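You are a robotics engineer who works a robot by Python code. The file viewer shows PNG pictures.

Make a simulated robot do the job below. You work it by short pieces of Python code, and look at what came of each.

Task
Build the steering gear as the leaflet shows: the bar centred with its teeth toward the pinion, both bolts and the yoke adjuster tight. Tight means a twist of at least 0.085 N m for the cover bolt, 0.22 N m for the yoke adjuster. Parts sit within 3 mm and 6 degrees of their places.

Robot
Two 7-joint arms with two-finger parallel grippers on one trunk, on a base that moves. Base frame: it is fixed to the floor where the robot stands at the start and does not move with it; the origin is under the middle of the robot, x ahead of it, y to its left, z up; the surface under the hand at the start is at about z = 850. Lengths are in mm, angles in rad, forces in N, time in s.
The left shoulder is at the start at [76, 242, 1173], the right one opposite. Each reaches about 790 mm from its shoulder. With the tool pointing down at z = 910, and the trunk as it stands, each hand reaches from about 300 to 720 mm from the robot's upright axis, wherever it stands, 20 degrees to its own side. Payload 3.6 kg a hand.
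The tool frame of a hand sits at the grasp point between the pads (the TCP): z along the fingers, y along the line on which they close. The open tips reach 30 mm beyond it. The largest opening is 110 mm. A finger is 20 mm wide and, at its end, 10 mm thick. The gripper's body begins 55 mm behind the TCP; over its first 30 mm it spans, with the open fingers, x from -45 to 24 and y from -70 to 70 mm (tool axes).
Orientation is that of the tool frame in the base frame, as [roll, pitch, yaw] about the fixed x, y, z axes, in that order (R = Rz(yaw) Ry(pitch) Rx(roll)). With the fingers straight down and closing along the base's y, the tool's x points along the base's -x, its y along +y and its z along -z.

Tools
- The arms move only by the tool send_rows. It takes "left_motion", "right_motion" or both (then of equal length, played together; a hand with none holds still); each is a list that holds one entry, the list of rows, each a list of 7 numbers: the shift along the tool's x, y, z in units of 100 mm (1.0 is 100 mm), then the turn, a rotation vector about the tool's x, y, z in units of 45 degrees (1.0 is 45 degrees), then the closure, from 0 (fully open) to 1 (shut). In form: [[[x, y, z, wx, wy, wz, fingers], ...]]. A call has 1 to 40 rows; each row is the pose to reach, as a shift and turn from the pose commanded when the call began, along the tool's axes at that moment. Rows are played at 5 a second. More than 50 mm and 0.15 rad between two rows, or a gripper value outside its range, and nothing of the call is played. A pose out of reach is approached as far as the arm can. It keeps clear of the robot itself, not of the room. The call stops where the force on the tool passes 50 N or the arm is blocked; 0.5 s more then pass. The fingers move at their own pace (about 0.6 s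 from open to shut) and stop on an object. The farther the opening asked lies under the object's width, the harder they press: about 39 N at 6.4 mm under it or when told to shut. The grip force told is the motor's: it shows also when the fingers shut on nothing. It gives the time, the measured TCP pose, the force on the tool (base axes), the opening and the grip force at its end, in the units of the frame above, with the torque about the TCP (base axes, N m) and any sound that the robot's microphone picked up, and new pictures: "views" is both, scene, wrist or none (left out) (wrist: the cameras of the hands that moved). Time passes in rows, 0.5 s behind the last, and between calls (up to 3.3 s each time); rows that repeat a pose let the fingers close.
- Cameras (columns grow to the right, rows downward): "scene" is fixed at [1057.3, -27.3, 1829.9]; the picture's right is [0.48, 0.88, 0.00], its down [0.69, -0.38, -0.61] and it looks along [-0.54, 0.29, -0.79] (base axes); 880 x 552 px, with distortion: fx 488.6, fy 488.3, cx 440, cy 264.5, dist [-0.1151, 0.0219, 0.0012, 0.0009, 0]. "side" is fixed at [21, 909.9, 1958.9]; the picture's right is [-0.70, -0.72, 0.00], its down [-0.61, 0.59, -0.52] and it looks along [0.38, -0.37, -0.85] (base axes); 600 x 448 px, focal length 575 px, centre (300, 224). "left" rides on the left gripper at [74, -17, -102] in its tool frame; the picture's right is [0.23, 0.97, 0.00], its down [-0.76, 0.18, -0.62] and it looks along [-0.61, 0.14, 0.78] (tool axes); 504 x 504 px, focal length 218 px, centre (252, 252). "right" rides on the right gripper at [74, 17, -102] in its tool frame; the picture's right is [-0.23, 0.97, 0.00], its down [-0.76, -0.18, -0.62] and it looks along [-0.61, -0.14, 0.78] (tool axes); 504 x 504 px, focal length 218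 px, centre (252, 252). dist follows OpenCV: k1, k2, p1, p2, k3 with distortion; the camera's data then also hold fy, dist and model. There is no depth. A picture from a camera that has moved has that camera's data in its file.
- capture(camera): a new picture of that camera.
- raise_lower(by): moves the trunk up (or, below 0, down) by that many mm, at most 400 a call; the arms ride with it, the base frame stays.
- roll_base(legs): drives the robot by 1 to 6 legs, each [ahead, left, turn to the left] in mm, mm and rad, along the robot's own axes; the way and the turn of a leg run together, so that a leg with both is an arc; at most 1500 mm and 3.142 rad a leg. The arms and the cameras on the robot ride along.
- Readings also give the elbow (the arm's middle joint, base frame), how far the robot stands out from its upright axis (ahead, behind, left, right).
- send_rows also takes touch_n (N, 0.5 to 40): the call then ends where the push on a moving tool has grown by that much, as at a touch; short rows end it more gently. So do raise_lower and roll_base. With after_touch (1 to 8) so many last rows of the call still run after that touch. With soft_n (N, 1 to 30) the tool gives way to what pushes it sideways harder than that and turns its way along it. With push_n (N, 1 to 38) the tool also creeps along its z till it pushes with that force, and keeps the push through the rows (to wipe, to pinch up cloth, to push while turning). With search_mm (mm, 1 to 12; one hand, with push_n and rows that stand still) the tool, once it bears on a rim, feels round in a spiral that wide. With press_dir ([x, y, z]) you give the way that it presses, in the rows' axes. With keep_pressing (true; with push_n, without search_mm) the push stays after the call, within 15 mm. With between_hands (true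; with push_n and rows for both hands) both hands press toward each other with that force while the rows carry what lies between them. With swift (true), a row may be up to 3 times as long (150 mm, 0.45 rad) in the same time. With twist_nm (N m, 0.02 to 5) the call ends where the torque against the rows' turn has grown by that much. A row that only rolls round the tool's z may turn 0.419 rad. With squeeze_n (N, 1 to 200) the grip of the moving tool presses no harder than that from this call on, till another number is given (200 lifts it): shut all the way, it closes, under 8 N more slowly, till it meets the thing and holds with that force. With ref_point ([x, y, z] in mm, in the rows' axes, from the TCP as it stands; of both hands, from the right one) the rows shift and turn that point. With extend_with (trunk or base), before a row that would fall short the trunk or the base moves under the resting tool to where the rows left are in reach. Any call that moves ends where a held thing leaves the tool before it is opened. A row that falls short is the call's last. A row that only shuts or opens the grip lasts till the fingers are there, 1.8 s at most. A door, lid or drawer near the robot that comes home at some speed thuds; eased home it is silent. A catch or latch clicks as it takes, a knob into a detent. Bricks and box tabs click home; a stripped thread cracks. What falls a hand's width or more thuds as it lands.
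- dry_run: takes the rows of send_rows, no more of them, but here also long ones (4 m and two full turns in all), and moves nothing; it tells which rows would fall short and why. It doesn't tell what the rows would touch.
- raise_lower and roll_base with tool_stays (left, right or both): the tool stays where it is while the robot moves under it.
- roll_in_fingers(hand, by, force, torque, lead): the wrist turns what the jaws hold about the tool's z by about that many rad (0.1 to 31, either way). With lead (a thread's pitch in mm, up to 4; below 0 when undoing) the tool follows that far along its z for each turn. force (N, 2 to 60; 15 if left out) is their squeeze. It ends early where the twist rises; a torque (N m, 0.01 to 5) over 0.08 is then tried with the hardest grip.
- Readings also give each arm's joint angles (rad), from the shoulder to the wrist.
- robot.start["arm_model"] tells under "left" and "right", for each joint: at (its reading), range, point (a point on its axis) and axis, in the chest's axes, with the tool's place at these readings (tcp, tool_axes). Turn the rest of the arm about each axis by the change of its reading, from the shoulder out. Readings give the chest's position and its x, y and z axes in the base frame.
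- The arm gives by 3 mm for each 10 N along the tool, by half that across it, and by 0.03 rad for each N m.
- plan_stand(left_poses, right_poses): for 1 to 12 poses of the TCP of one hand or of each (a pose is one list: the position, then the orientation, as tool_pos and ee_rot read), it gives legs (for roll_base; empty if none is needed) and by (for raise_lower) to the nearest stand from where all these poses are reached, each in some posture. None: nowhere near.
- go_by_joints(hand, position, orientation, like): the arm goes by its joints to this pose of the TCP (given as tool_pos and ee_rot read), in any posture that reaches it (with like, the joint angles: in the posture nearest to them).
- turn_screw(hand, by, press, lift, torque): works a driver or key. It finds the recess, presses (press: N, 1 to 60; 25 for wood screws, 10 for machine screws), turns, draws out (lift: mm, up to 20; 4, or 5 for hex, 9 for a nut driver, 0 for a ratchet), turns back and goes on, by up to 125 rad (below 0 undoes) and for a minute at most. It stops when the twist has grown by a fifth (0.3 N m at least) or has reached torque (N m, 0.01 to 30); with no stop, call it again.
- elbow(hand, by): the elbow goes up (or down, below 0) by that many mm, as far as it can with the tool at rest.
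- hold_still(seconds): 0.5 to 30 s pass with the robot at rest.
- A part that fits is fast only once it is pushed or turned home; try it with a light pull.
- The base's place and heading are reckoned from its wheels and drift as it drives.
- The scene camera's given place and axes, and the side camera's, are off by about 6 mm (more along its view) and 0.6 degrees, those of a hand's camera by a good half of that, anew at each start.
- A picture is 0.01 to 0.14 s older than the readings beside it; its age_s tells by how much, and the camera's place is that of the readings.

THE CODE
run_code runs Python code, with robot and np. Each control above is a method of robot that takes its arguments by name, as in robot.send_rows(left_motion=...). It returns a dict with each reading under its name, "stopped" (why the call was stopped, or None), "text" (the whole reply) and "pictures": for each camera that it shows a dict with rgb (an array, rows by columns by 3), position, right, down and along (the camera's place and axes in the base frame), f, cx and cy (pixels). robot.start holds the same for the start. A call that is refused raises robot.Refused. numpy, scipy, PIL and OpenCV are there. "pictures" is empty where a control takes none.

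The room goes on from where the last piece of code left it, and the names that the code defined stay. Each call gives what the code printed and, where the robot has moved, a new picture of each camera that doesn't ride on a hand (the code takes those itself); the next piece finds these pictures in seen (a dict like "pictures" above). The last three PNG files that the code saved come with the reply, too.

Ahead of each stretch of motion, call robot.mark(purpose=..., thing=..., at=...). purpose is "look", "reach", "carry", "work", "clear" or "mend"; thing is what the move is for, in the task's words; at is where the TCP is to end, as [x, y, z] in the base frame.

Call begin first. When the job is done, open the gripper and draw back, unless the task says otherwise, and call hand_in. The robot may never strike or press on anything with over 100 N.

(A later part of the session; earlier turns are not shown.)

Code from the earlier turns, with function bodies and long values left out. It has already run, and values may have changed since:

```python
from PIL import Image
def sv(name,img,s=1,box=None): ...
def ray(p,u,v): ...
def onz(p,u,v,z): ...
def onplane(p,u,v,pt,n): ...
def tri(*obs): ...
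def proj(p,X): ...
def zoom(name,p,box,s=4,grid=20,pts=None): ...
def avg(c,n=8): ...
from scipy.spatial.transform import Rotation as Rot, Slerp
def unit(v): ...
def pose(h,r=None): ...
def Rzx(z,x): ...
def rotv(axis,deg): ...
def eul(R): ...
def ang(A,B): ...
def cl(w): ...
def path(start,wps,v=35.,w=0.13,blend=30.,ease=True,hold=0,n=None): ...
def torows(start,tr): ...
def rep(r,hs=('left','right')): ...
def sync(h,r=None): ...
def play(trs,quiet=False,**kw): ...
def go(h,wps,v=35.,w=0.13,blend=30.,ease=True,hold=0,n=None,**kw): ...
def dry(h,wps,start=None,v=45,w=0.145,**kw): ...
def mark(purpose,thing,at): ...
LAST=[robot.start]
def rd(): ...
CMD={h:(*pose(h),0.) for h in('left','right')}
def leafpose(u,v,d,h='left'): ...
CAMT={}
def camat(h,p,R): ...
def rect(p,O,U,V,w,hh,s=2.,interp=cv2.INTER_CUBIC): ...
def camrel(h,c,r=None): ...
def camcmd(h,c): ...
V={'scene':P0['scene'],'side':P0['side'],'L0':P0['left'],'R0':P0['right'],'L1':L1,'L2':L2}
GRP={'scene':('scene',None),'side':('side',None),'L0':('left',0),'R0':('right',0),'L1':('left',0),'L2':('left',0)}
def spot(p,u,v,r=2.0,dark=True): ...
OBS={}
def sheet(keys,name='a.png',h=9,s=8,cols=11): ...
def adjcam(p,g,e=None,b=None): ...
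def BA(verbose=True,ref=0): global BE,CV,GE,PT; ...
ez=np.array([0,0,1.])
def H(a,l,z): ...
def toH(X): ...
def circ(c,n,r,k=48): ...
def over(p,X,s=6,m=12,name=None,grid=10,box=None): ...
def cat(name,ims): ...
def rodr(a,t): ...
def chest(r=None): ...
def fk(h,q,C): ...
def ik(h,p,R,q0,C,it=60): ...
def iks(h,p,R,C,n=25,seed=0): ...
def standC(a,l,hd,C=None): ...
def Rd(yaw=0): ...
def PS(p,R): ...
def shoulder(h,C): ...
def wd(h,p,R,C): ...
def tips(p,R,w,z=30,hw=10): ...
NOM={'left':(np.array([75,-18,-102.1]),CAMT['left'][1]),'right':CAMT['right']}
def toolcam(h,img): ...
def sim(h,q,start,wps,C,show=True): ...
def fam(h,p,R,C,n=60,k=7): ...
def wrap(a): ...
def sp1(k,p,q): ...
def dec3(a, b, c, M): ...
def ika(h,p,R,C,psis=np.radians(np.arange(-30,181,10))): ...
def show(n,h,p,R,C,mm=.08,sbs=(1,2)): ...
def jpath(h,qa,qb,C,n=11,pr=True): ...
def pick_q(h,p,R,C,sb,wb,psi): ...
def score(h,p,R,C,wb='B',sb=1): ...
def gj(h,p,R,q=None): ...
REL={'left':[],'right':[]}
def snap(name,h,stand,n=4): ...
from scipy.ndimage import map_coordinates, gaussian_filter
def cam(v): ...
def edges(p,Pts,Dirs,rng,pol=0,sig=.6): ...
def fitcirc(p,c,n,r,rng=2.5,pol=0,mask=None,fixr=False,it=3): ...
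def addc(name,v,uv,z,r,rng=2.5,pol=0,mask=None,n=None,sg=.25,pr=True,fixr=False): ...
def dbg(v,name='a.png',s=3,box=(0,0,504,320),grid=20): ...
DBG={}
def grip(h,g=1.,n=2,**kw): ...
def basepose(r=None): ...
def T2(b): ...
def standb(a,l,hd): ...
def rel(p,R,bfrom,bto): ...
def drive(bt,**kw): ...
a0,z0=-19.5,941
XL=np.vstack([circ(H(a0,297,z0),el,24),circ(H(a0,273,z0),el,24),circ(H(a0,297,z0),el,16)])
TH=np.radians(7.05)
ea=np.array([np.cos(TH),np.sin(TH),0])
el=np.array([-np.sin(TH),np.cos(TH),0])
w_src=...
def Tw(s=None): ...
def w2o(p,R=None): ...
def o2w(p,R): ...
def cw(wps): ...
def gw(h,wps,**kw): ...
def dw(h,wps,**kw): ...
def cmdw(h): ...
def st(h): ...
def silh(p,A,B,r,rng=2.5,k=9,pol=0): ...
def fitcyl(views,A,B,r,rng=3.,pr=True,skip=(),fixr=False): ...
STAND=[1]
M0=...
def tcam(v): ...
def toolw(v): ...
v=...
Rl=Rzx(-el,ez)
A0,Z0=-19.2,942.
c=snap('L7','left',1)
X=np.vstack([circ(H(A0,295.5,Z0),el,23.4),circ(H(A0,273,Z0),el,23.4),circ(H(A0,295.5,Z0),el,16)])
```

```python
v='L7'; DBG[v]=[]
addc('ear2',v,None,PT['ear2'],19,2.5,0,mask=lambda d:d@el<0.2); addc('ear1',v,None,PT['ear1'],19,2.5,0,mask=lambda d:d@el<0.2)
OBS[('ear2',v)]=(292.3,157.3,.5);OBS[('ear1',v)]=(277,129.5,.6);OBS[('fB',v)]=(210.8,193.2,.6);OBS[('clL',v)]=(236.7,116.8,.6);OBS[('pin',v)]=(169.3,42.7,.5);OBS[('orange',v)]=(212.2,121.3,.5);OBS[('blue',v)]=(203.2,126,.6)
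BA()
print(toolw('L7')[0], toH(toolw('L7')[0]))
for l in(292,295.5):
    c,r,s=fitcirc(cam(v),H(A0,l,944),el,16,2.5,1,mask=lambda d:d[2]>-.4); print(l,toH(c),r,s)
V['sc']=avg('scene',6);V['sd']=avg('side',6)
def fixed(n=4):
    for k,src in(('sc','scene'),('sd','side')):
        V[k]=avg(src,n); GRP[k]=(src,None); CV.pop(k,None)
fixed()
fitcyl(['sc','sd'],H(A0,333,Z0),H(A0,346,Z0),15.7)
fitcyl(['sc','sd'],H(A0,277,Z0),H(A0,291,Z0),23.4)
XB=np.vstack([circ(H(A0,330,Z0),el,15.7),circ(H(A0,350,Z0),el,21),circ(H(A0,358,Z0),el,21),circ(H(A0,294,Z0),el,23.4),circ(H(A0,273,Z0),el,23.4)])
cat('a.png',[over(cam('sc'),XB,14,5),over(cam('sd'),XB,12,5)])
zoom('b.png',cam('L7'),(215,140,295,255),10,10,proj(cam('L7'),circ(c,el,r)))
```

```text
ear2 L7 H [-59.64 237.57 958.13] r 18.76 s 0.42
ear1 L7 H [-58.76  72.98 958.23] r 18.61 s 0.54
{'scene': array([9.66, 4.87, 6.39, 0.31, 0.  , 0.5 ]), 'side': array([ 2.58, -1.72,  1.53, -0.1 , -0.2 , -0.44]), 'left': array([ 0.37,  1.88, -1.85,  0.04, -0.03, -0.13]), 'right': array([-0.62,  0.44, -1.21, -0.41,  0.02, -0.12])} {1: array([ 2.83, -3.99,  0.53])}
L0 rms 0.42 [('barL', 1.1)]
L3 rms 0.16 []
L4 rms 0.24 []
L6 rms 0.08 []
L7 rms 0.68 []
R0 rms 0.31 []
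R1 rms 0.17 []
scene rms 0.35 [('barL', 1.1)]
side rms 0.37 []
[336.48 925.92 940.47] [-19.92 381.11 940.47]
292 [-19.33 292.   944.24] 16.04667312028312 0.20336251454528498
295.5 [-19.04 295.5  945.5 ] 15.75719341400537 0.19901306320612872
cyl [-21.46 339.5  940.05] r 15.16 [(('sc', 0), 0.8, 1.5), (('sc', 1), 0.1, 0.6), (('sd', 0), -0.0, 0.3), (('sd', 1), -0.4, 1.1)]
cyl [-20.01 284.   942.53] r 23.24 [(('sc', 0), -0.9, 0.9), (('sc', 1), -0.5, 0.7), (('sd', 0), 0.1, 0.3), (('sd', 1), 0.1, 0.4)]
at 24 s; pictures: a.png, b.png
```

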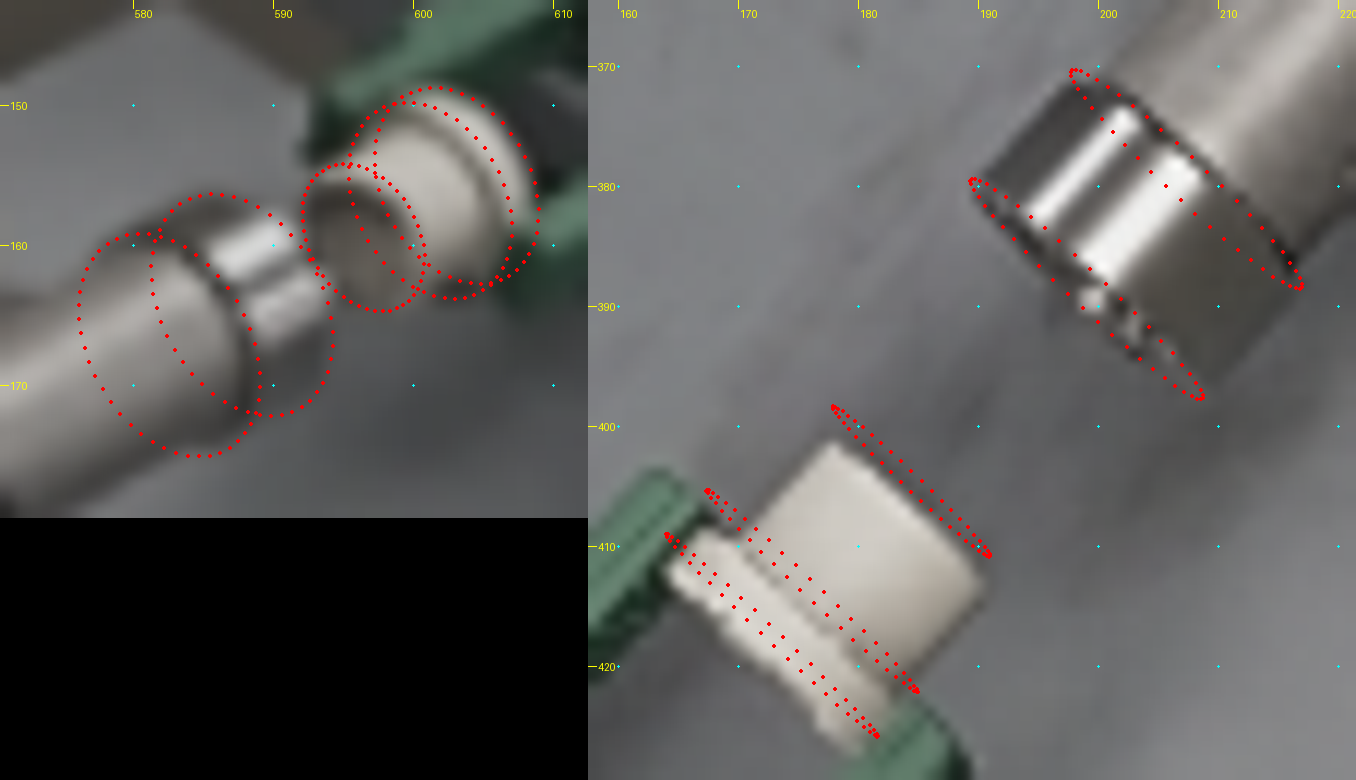

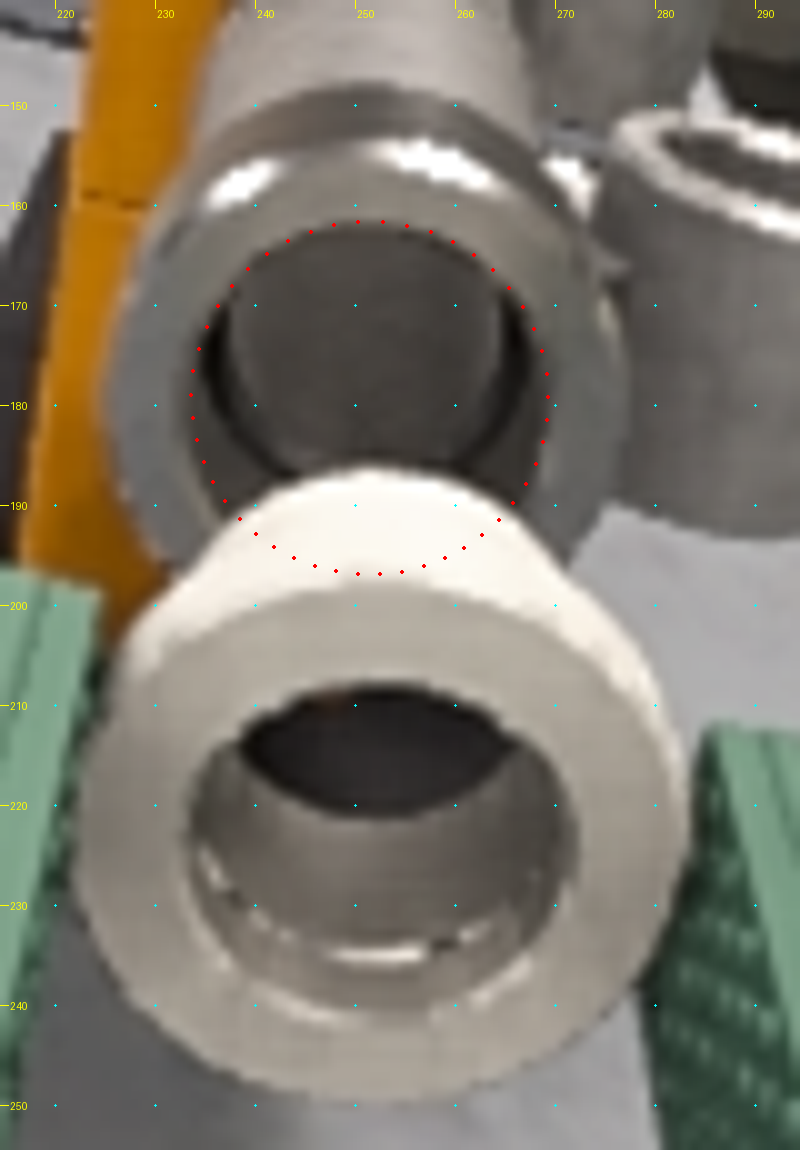

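```python
print(fitcirc(tcam('L7'),[-1,1,46.6],ez,12.7,2.5,0,mask=lambda d:d[0]<-.5,fixr=True), fitcirc(tcam('L7'),[-1,1,20.2],ez,12.7,2.5,1))
mark('work','white bush',H(-17.6,320,945.8))
r=gw('left',[(H(-17.6,352,945.8),Rl),(H(-17.6,318,945.8),Rl)],v=[12,4],blend=0,ease=False,touch_n=8)
c=snap('L8','left',1); zoom('b.png',cam('L8'),(195,140,315,260),8,20)
```

```text
(array([-0.83,  0.89, 46.6 ]), np.float64(12.7), np.float64(0.10776539561086676)) (array([-0.77,  0.93, 20.2 ]), np.float64(12.754612088953749), np.float64(0.11833917316002653))
t 27.7 stopped: stopped in row 11 (left hand): the force on the tool changed by as much as was asked; the commanded pose now lies on the row's line, as far along as the tool got
  left [347.3 875.3 946. ] rot [-2.577, -1.567, -2.027] F [-0.9, 3.5, -1.4] T [0.05, -0.02, -0.04] w 40.4 gf 39.3 q [1.203, 1.223, -1.634, 1.412, -0.483, 1.655, -2.658]
   | left joints allow a turn about the tool's z of: [0.349, -5.934]
   | stopped in row 11 (left hand): the force on the tool changed by as much as was asked; the commanded pose now lies on the row's line, as far along as the tool got
   H cmd [-17.42 326.2  946.  ] meas [-17.42 326.2  946.  ] F(a,l,z) [-0.46  3.58 -1.4 ] T [ 0.05 -0.03 -0.04]
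at 28 s; pictures: scene, side, b.png
```

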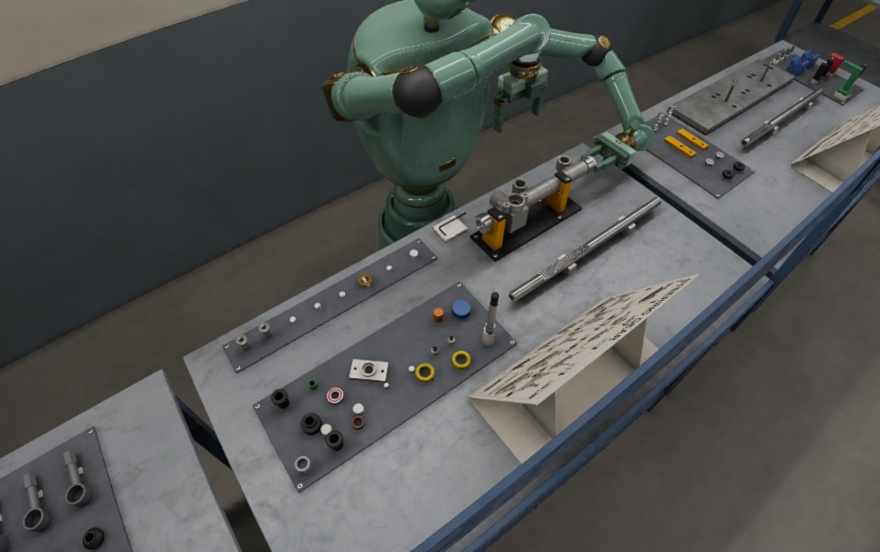

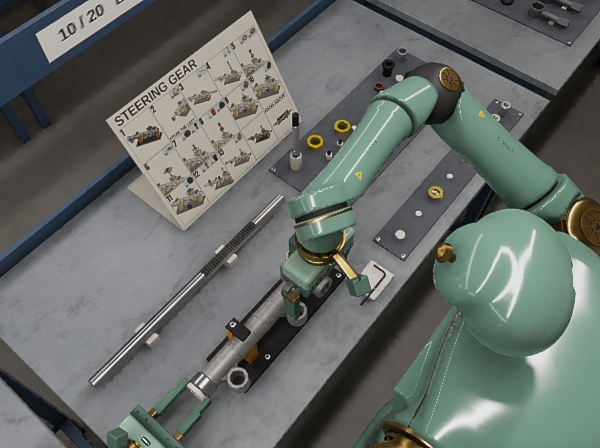

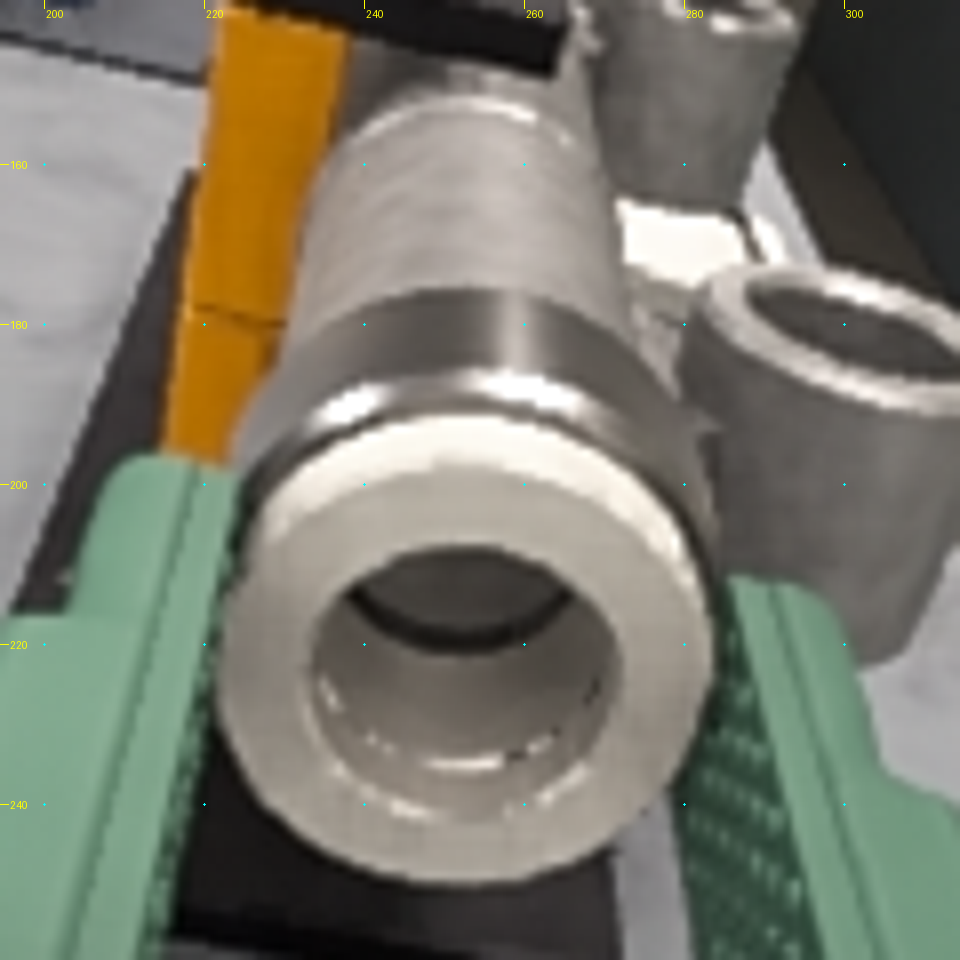

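```python
print(toH(PT['bush']),toH(PT['tA']))
r=gw('left',[(H(-17.6,327,945.2),Rl,cl(50)),(H(-17.6,342,945.2),Rl,cl(50)),(H(-18,342,945),Rl,cl(24)),(H(-18,338.5,945),Rl,cl(24))],v=12,blend=0,ease=False,hold=1)
p,R,g=CMD['left']
r=play({'left':[(p,R,g)]*10},push_n=28); st('left')
c=snap('L9','left',1); zoom('b.png',cam('L9'),(195,140,315,260),8,20); fixed()
print(toH(toolw('L9')[0]))
zoom('a.png',cam('sd'),(165,360,225,420),14,10)
```

```text
[  89.17 -383.25  883.39] [ -63.   -203.63  856.24]
t 28.9 stopped: None
  left [345.  884.4 944.5] rot [0.421, -1.568, 1.266] F [-0.8, -0.9, -0.8] T [0.04, -0.02, 0.01] w 39.8 gf 39.3 q [1.189, 1.227, -1.627, 1.381, -0.492, 1.698, -2.681]
   | left joints allow a turn about the tool's z of: [0.349, -5.934]
   H cmd [-18.  338.5 945. ] meas [-18.67 335.5  944.5 ] F(a,l,z) [-0.9 -0.8 -0.8] T [ 0.04 -0.02  0.01]
t 31.1 stopped: None
  left [345.1 876.5 943. ] rot [-0.14, -1.567, 1.836] F [-5.0, 26.0, 1.4] T [-0.03, -0.08, -0.06] w 39.8 gf 38.7 q [1.182, 1.229, -1.616, 1.421, -0.471, 1.641, -2.655]
   | left_mean force: [-3.32, 19.48, 0.92]
   | right_mean force: [-0.12, -0.1, -0.02]
   | left joints allow a turn about the tool's z of: [0.349, -5.934]
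   H cmd [-19.47 327.64 943.  ] meas [-19.47 327.64 943.  ] F(a,l,z) [-1.77 26.42  1.4 ] T [-0.04 -0.08 -0.06]
[-19.78 326.3  944.49]
at 31 s; pictures: scene, side, b.png, a.png
```

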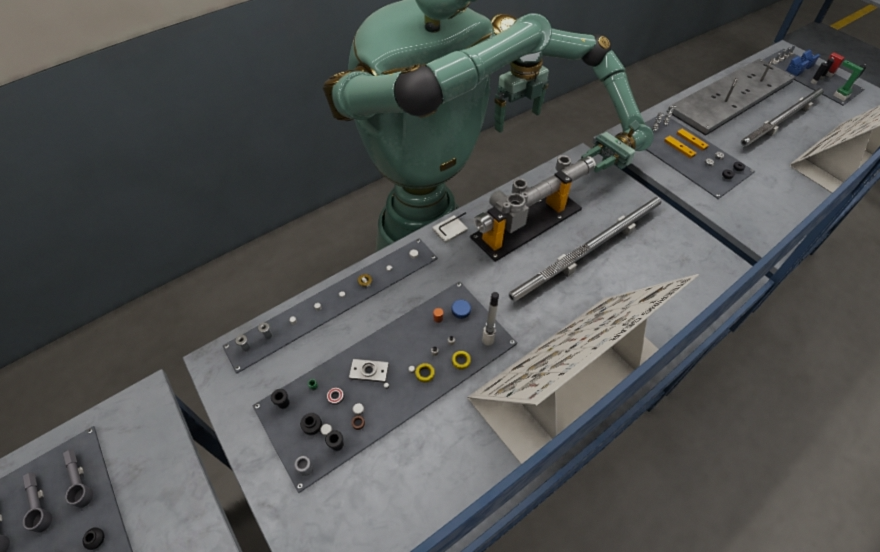

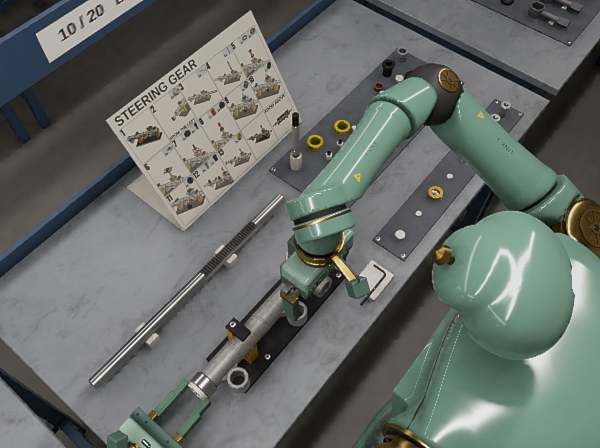

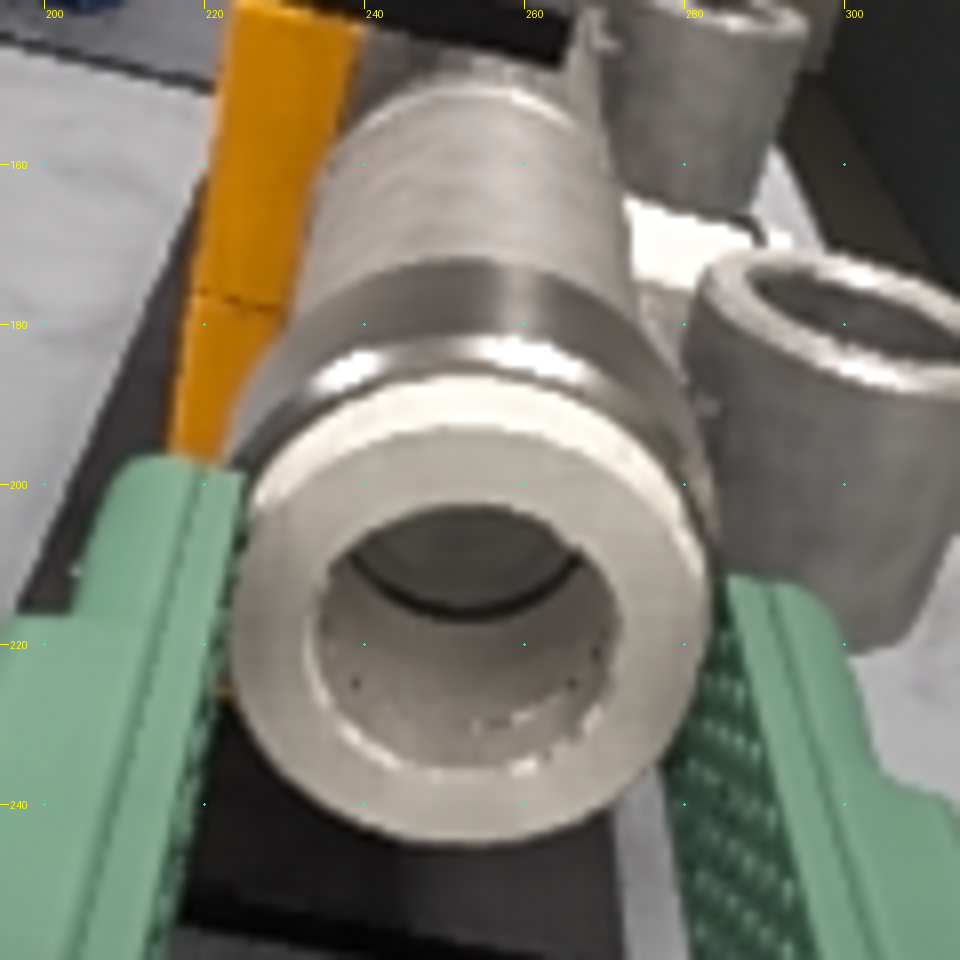

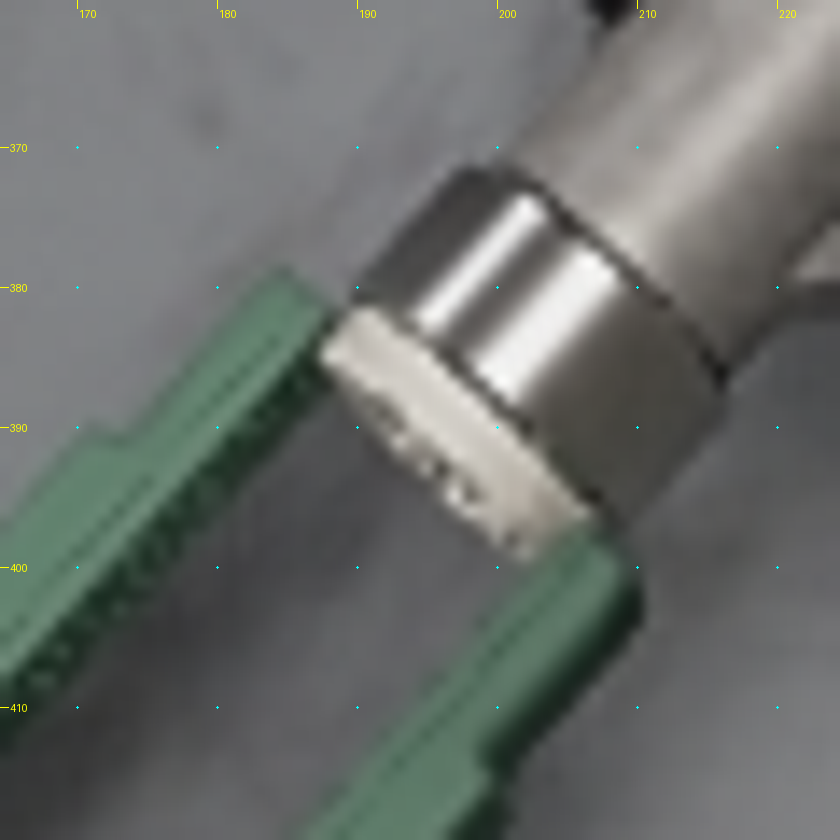

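```python
for v in('L7','L8','L9'):
    out=[]
    for z in(18,20,22,24,26):
        c,r,s=fitcirc(tcam(v),[-1+(0 if v!='L9' else 1),1,z],ez,21,3,-1,mask=lambda d:abs(d[1])<.9 and d[0]<0.6); c2,r2,s=fitcirc(tcam(v),c,ez,12.7,2,1); out.append((z,c2[:2].round(1),round(r,2),round(r2,2)))
    print(v,toH(toolw(v)[0]),out)
def prof(p,A,B,n=60):
    X=np.array(A)+(np.array(B)-np.array(A))*np.linspace(0,1,n)[:,None]; q=proj(p,X); return map_coordinates(p['rgb'].astype(float).mean(2),[q[:,1],q[:,0]],order=3)
d=cam('sd')['position']-H(A0,295,943); d=unit(d-el*(d@el)); s_=np.cross(d,el)
cat('a.png',[Image.fromarray(rect(cam('sd'),H(A0,260,943)+d*20-s_*35,el,s_,70,70,10)),Image.fromarray(rect(cam('side'),H(A0,260,943)+d*20-s_*35,el,s_,70,70,10))])
print(prof(cam('sd'),H(A0,285,943)+d*21,H(A0,310,943)+d*21,26).round())
```

```text
L7 [-19.92 381.11 940.47] [(18, array([0.5, 0.6]), np.float64(21.0), np.float64(12.53)), (20, array([-0.7,  0.9]), np.float64(21.36), np.float64(12.73)), (22, array([-1.8,  1.2]), np.float64(21.78), np.float64(12.94)), (24, array([-3. ,  1.5]), np.float64(22.17), np.float64(13.14)), (26, array([-4.2,  1.7]), np.float64(22.55), np.float64(13.35))]
L8 [-18.07 325.28 946.3 ] [(18, array([0.6, 0.6]), np.float64(20.71), np.float64(12.57)), (20, array([-0.6,  0.9]), np.float64(21.05), np.float64(12.78)), (22, array([-1.8,  1.2]), np.float64(21.39), np.float64(12.98)), (24, array([-3. ,  1.5]), np.float64(21.72), np.float64(13.19)), (26, array([-4.2,  1.7]), np.float64(22.05), np.float64(13.39))]
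L9 [-19.78 326.3  944.49] [(18, array([-1.9, -0.4]), np.float64(21.85), np.float64(12.1)), (20, array([3.3, 0.4]), np.float64(20.12), np.float64(12.39)), (22, array([2.2, 0.6]), np.float64(20.45), np.float64(12.59)), (24, array([1.1, 0.9]), np.float64(20.77), np.float64(12.79)), (26, array([-0.1,  1.2]), np.float64(21.09), np.float64(12.99))]
[238. 237. 238. 238. 239. 241. 240. 250. 239. 148. 106. 173. 220. 210. 203. 203. 206. 212. 187. 137. 129. 150. 117.  82.  81.  84.]
at 31 s; pictures: a.png
```

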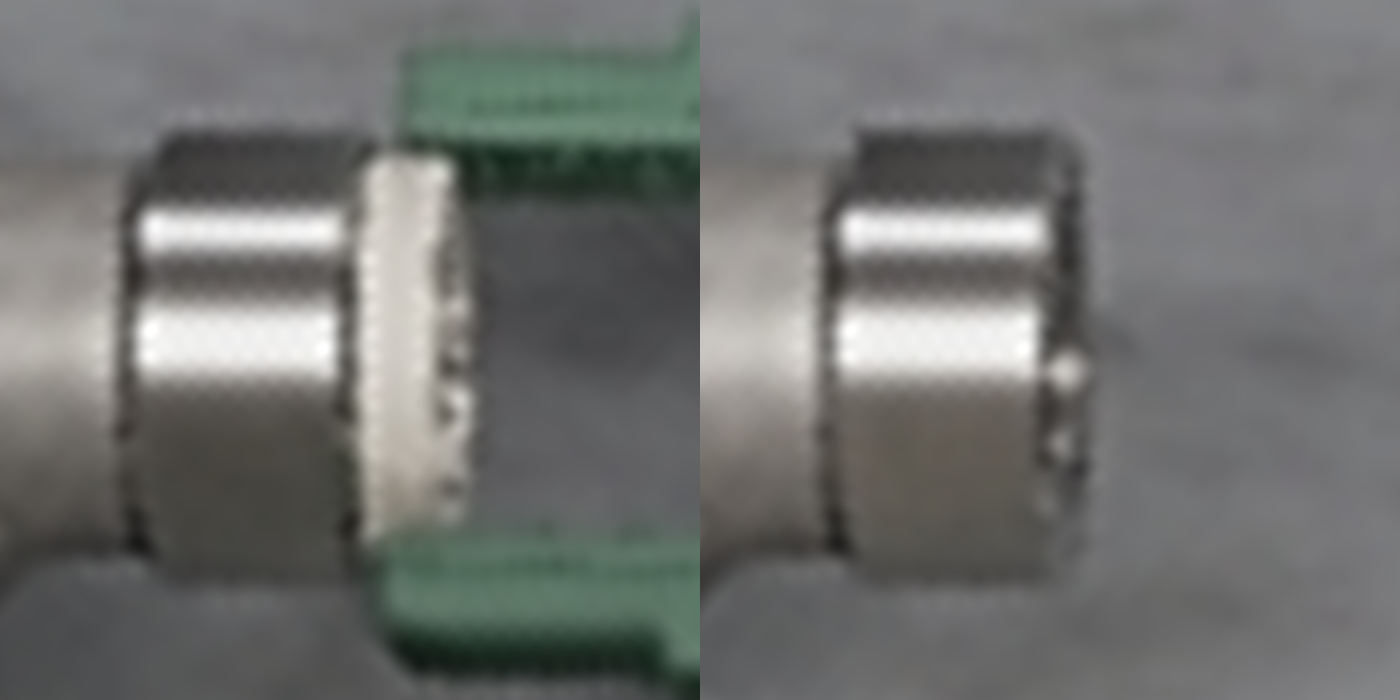

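```python
def rel_move(h,d,n=3,g=None,**kw):
    """shift by d (world axes) in n rows from the commanded pose"""
    p,R,g0=CMD[h]; d=Tw()[0].T@np.array(d,float); hold=kw.pop('hold',0)
    tr=[(p+d*(i+1)/n,R,g0 if g is None else g) for i in range(n)]; r=play({h:tr+[tr[-1]]*hold},**kw); st(h); return r
mark('work','white bush',H(-19,329,944))
r=rel_move('left',el*2.0,3,hold=2)
c=snap('L10','left',1); print(toH(toolw('L10')[0])); fixed()
print(prof(cam('sd'),H(A0,285,943)+d*21,H(A0,310,943)+d*21,26).round())
```

```text
t 32.2 stopped: None
  left [345.1 876.5 943. ] rot [0.077, -1.566, 1.618] F [-2.9, 20.9, 0.6] T [-0.02, -0.08, -0.01] w 39.8 gf 39.4 q [1.18, 1.229, -1.614, 1.417, -0.473, 1.644, -2.656]
   | left_mean force: [-4.18, 20.54, 0.72]
   | right_mean force: [0.56, -0.07, 0.45]
   | left joints allow a turn about the tool's z of: [0.349, -5.934]
   H cmd [-19.47 329.64 943.  ] meas [-19.47 327.64 943.  ] F(a,l,z) [-0.31 21.1   0.6 ] T [-0.03 -0.08 -0.01]
[-19.72 326.19 944.5 ]
[238. 237. 238. 239. 239. 241. 240. 251. 238. 147. 107. 173. 220. 209. 201. 202. 204. 210. 190. 142. 130. 149. 116.  83.  82.  84.]
at 32 s; pictures: scene, side
```

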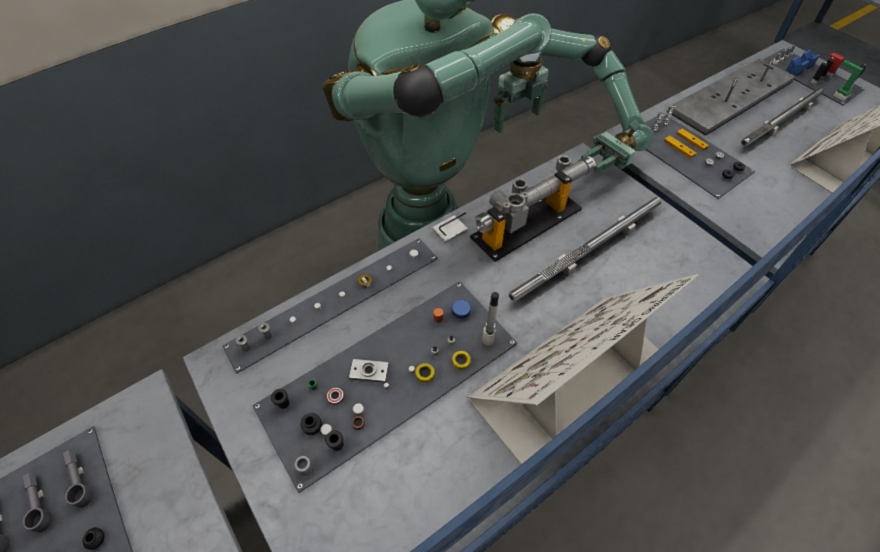

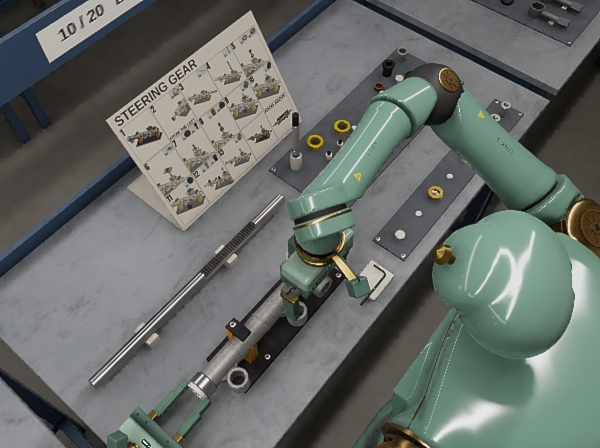

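```python
def campose(h):
    c=robot.capture(camera=h)['pictures'][h]; M=np.stack([c['right'],c['down'],c['along']],1); U,_,Vt=np.linalg.svd(M); R=U@Vt@NOM[h][1].T
    return c['position']-R@NOM[h][0],R
def meas(h,r=None):
    p,R=pose(h,r); p2,R2=campose(h); return (p+p2)/2,R@Rot.from_rotvec(Rot.from_matrix(R.T@R2).as_rotvec()/2).as_matrix()
def sync(h,r=None):
    r=r or LAST[0]; p,R=meas(h,r); F=np.array(r[h+'_force'],float); Ft=R.T@F; Ft[np.abs(Ft)<.8]=0
    CMD[h]=(p-R@(Ft*[.15,.15,.31]),R,CMD[h][2])
sync('left'); st('left')
r=rel_move('left',el*7.9,4,hold=2)
c=snap('L10','left',1); print(toH(toolw('L10')[0])); fixed()
print(prof(cam('sd'),H(A0,285,943)+d*21,H(A0,310,943)+d*21,26).round())
```

```text
H cmd [-19.53 320.38 943.78] meas [-19.47 327.64 943.  ] F(a,l,z) [-0.31 21.1   0.6 ] T [-0.03 -0.08 -0.01]
t 33.5 stopped: None
  left [345.2 876.5 943.1] rot [0.819, -1.567, 0.874] F [-2.8, 5.9, 0.7] T [0.03, 0.01, 0.06] w 39.8 gf 39.8 q [1.176, 1.227, -1.613, 1.41, -0.478, 1.655, -2.658]
   | left_mean force: [-1.93, 6.35, 0.44]
   | right_mean force: [0.3, 0.19, 0.09]
   | left joints allow a turn about the tool's z of: [0.349, -5.934]
   H cmd [-19.53 328.28 943.78] meas [-19.37 327.63 943.1 ] F(a,l,z) [-2.05  6.2   0.7 ] T [0.03 0.01 0.06]
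[-17.92 327.15 944.14]
[237. 237. 238. 238. 238. 241. 240. 250. 238. 146. 102. 169. 220. 211. 202. 202. 205. 210. 183. 133. 128. 148. 114.  81.  80.  84.]
at 34 s; pictures: scene, side
```

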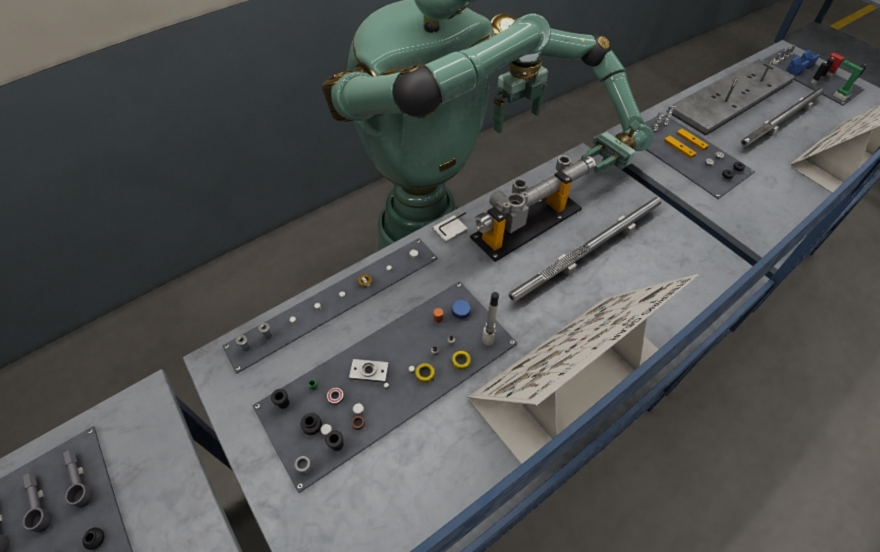

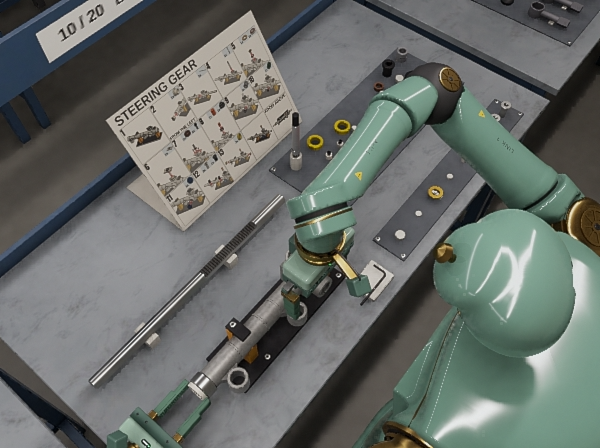

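```python
r=rel_move('left',el*5.2,3,hold=2)
fixed(); print(prof(cam('sd'),H(A0,285,943)+d*21,H(A0,310,943)+d*21,26).round())
```

```text
t 34.6 stopped: None
  left [346.6 878.  943.7] rot [1.236, -1.569, 0.453] F [-1.2, -1.0, -0.3] T [0.08, 0.03, -0.05] w 39.6 gf 39.4 q [1.178, 1.225, -1.611, 1.4, -0.489, 1.669, -2.662]
   | left_mean force: [-1.0, -0.71, -0.17]
   | right_mean force: [-0.05, 0.47, -0.14]
   | left joints allow a turn about the tool's z of: [0.349, -5.934]
   H cmd [-19.53 333.48 943.78] meas [-17.81 328.96 943.7 ] F(a,l,z) [-1.31 -0.85 -0.3 ] T [ 0.08  0.02 -0.05]
[238. 237. 239. 238. 238. 240. 239. 248. 240. 149.  50.  60. 149. 211. 212. 203. 202. 204. 207. 194. 159. 129. 123. 101.  82.  83.]
at 35 s; pictures: scene, side
```

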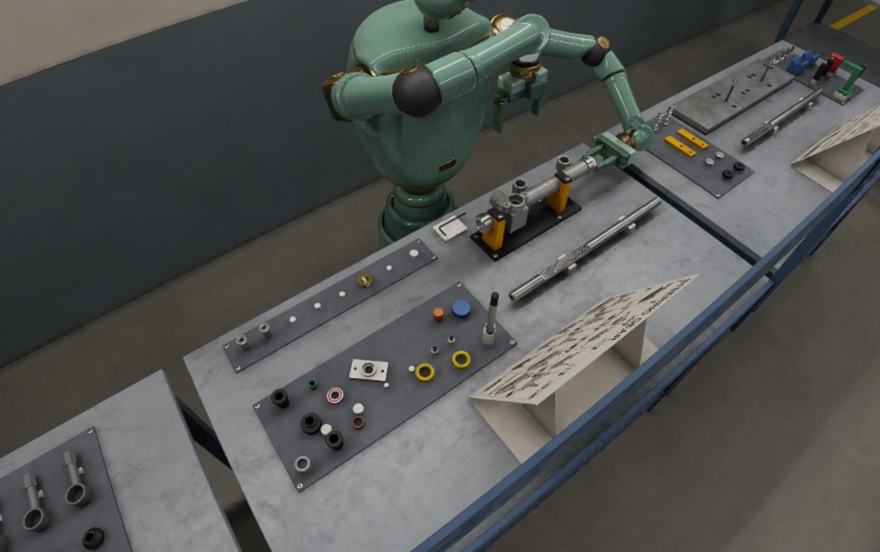

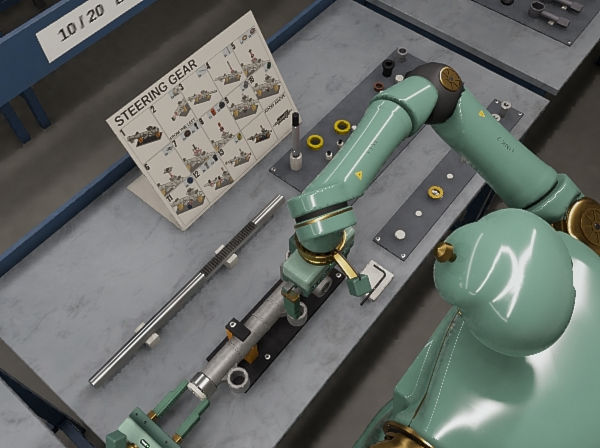

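```python
print([k for k in LAST[0] if not k.startswith(('left','right'))])
def rep(r,hs=('left','right')):
    print('t',r.get('time_s'),'stopped:',r.get('stopped'))
    for h in hs:
        if h+'_tool_pos' in r: print(' ',h,np.array(r[h+'_tool_pos']),'F',r[h+'_force'],'mean',r.get(h+'_mean force'),'T',r[h+'_torque'],'w',r[h+'_width'],'gf',r[h+'_finger_force'],'q',r[h+'_joint angles'])
    std=('time_s','left_tool','left_ee','left_force','left_torque','left_width','left_finger','left_joint','left_elbow','left_mean','right_tool','right_ee','right_force','right_torque','right_width','right_finger','right_joint','right_elbow','right_mean','trunk travel','robot x','stands','chest','left joints allow','right joints allow')
    for l in r['text'].split('\n'):
        if l.strip() and not l.startswith(std) and l!=r.get('stopped'): print('   |',l)
def sync(h,r=None):
    r=r or LAST[0]; p,R=meas(h,r); F=np.array(r[h+'_force'],float); Ft=R.T@F; Ft[np.abs(Ft)<1]=0
    CMD[h]=(p-R@(Ft*[.2,.2,.4]),R,CMD[h][2])
sync('left'); st('left')
mark('mend','white bush',H(-19,327,944))
r=rel_move('left',el*25,4,hold=2)
c=snap('L11','left',1); zoom('b.png',cam('L11'),(195,140,315,260),6,20)
r=rel_move('left',-el*30,10,touch_n=8)
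```

```text
['stopped', 'text', 'time_s', 'trunk travel left (down, up)', 'robot x, y, heading', 'stands out', 'chest position', 'chest axes', 'pictures']
   H cmd [-17.98 328.45 943.89] meas [-17.81 328.96 943.7 ] F(a,l,z) [-1.31 -0.85 -0.3 ] T [ 0.08  0.02 -0.05]
t 36.2 stopped: None
  left [344.  902.8 944.8] F [-0.4, 0.3, -0.7] mean [-0.29, 0.23, -0.73] T [-0.01, 0.02, 0.0] w 39.6 gf 39.1 q [1.173, 1.227, -1.6, 1.314, -0.541, 1.787, -2.71]
   H cmd [-17.98 353.45 943.89] meas [-17.58 353.9  944.8 ] F(a,l,z) [-0.36  0.35 -0.7 ] T [-0.01  0.02  0.  ]
t 38.5 stopped: None
  left [344.8 877.8 944.7] F [0.4, 5.8, -0.2] mean None T [-0.01, 0.0, 0.08] w 39.6 gf 39.2 q [1.157, 1.229, -1.587, 1.412, -0.483, 1.653, -2.653]
   H cmd [-17.98 323.45 943.89] meas [-19.62 328.97 944.7 ] F(a,l,z) [ 1.11  5.71 -0.2 ] T [-0.01  0.    0.08]
at 38 s; pictures: scene, side, b.png
```

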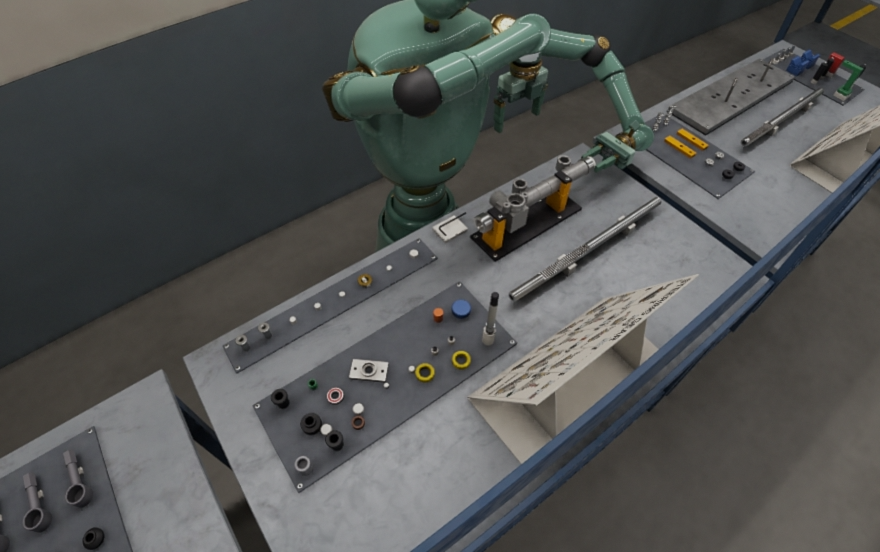

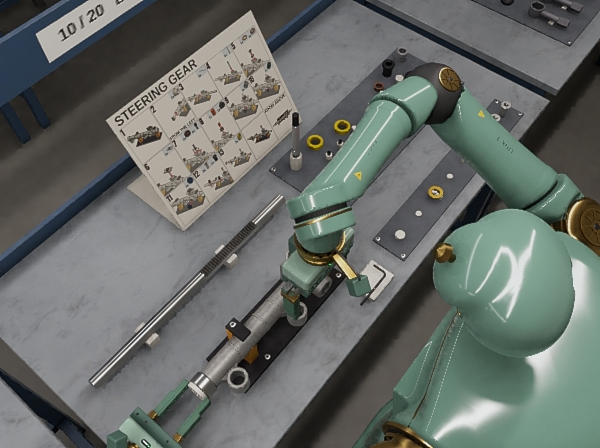

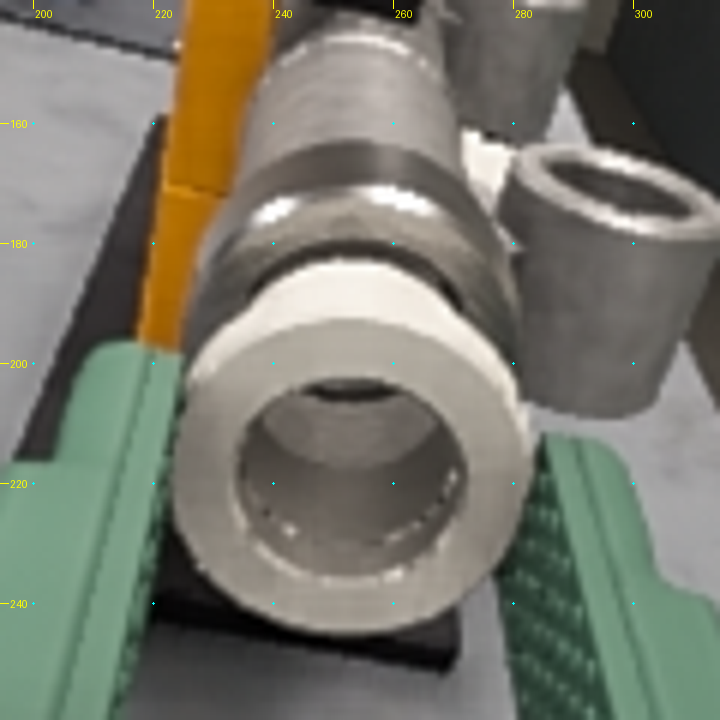

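```python
mark('work','white bush',H(-19,327,944))
p,R,g=CMD['left']
r=play({'left':[(p,R,g)]*10},push_n=34); st('left')
fixed(); print(prof(cam('sd'),H(A0,285,943)+d*21,H(A0,310,943)+d*21,26).round())
F=np.array(r['left_force'])@el
r=rel_move('left',el*(F*.53+3.5),5,hold=2)
fixed(); print(prof(cam('sd'),H(A0,285,943)+d*21,H(A0,310,943)+d*21,26).round())
```

```text
t 40.7 stopped: None
  left [346.6 874.7 944.4] F [-5.5, 35.0, 2.4] mean [-3.92, 28.55, 1.43] T [-0.03, -0.03, -0.29] w 39.7 gf 38.9 q [1.155, 1.229, -1.576, 1.429, -0.482, 1.628, -2.635]
   H cmd [-18.01 311.17 944.03] meas [-18.18 325.68 944.4 ] F(a,l,z) [-1.16 35.41  2.4 ] T [-0.03 -0.03 -0.29]
[238. 237. 238. 238. 239. 241. 239. 250. 238. 147. 106. 173. 220. 210. 202. 202. 204. 210. 192. 144. 129. 143. 110.  80.  80.  82.]
t 42.2 stopped: None
  left [346.  880.8 943.7] F [1.6, -1.4, 0.4] mean [0.25, -0.94, 0.6] T [0.05, 0.02, 0.07] w 39.5 gf 38.5 q [1.147, 1.23, -1.567, 1.4, -0.503, 1.67, -2.653]
   H cmd [-18.01 333.44 944.03] meas [-18.08 331.81 943.7 ] F(a,l,z) [ 1.42 -1.59  0.4 ] T [0.05 0.01 0.07]
[237. 237. 238. 238. 239. 241. 239. 250. 239. 149.  93. 119. 139. 133. 130. 152. 198. 215. 206. 203. 203. 206. 205. 180. 151. 150.]
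at 42 s; pictures: scene, side
```

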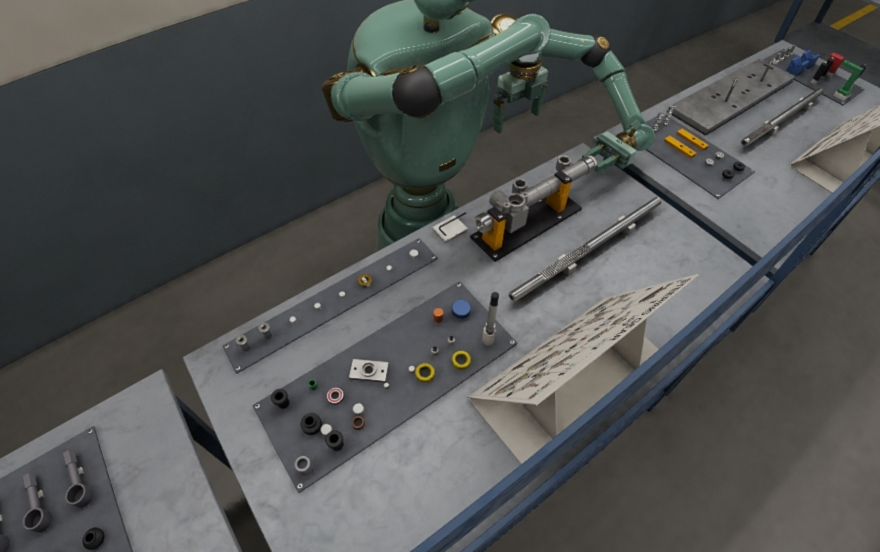

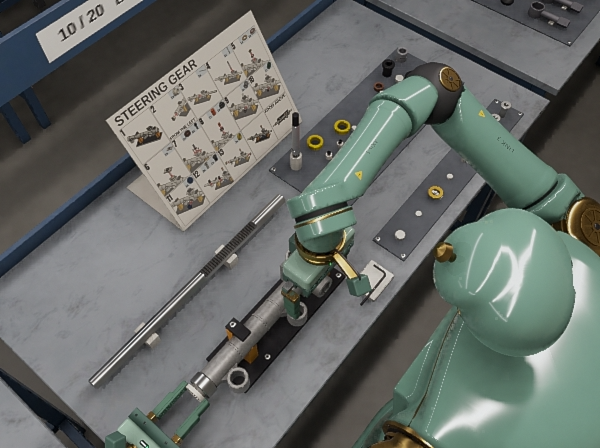

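```python
sync('left')
r=rel_move('left',-el*10,4,touch_n=7)
p,R,g=CMD['left']
mark('clear','white bush',H(-19,360,950))
S1b=standb(-450,-370,0)
pR,RR=rel(*w2o(H(-40,-640,1100),Rzx(el*.6-ez,ez-.3*ea)),S1b,basepose())
tl=[(p,R,cl(60))]*2+path((p,R,cl(60)),cw([(H(-19,365,950),Rl),(H(40,345,1060),Rzx(-el-1.2*ez,ez)),(H(160.7,150,1040),Rd(90)),(H(160.7,137,975),Rd(90))]),v=35,blend=45)
tr=path(CMD['right'],[(pR,RR,cl(60))],n=len(tl))
rr=robot.dry_run(left_motion=[torows(CMD['left'],tl)],right_motion=[torows(CMD['right'],tr)]); print(len(tl),rr['text'])
```

```text
t 43.8 stopped: stopped in row 4 (left hand): the force on the tool changed by as much as was asked; the commanded pose now lies on the row's line, as far along as the tool got
  left [346.1 874.3 945.1] F [-0.6, 2.4, 0.7] mean None T [0.09, 0.03, 0.07] w 39.5 gf 39.2 q [1.141, 1.225, -1.562, 1.414, -0.494, 1.649, -2.642]
   H cmd [-18.54 324.67 945.23] meas [-18.72 325.34 945.1 ] F(a,l,z) [-0.3   2.46  0.7 ] T [0.09 0.02 0.07]
21 every row is in reach
at 44 s; pictures: scene, side
```

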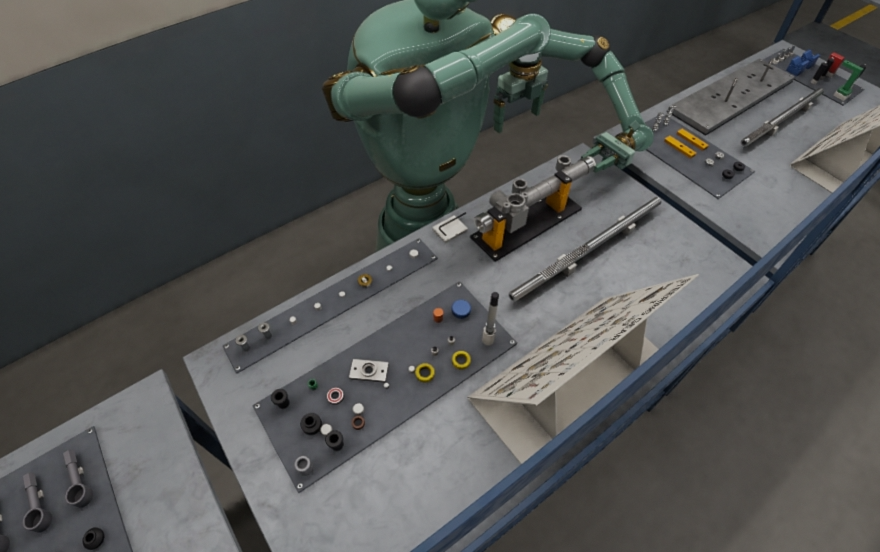

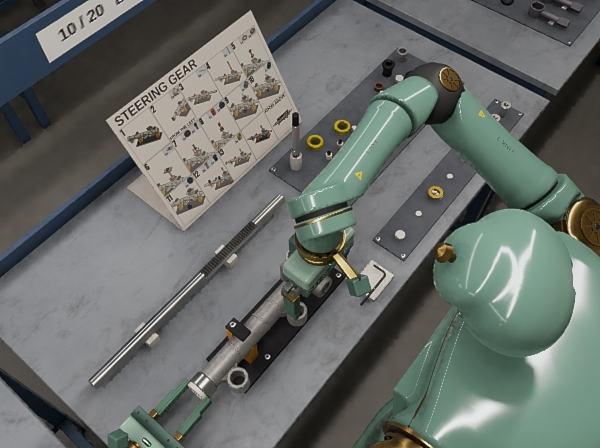

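```python
mark('reach','bar',H(160.7,137,896))
r=play({'left':tl,'right':tr}); st('left')
fixed(); print(prof(cam('sd'),H(A0,285,943)+d*21,H(A0,310,943)+d*21,26).round())
c=snap('L12','left',1); c=snap('R2','right',1)
X=np.vstack([circ(H(160.7,l,883),el,12) for l in(-138,40,137,200)])
over(cam('L12'),X,3,name='a.png',box=(0,0,504,320),grid=20)
zoom('b.png',cam('R2'),(0,0,504,320),3)
```

```text
t 48.9 stopped: None
  left [544. 707. 975.] F [-0.8, 0.5, -0.2] mean None T [-0.01, 0.01, 0.0] w 59.9 gf 0.1 q [1.838, 0.284, -1.817, 1.084, -1.904, 1.721, -1.328]
  right [ 384.3  299.9 1098.9] F [-0.3, 1.0, 0.3] mean None T [0.02, 0.01, -0.02] w 60.6 gf 0.0 q [1.772, 1.314, -1.316, 2.066, -1.567, 1.726, -1.822]
   H cmd [160.7 137.  975. ] meas [158.91 136.66 975.  ] F(a,l,z) [-0.73  0.59 -0.2 ] T [-0.01  0.01  0.  ]
[191. 198. 205. 211. 218. 224. 228. 231. 233. 235. 235. 235. 235. 234. 231. 229. 225. 220. 215. 200. 170. 143. 131. 130. 136. 146.]
at 49 s; pictures: scene, side, a.png, b.png
```

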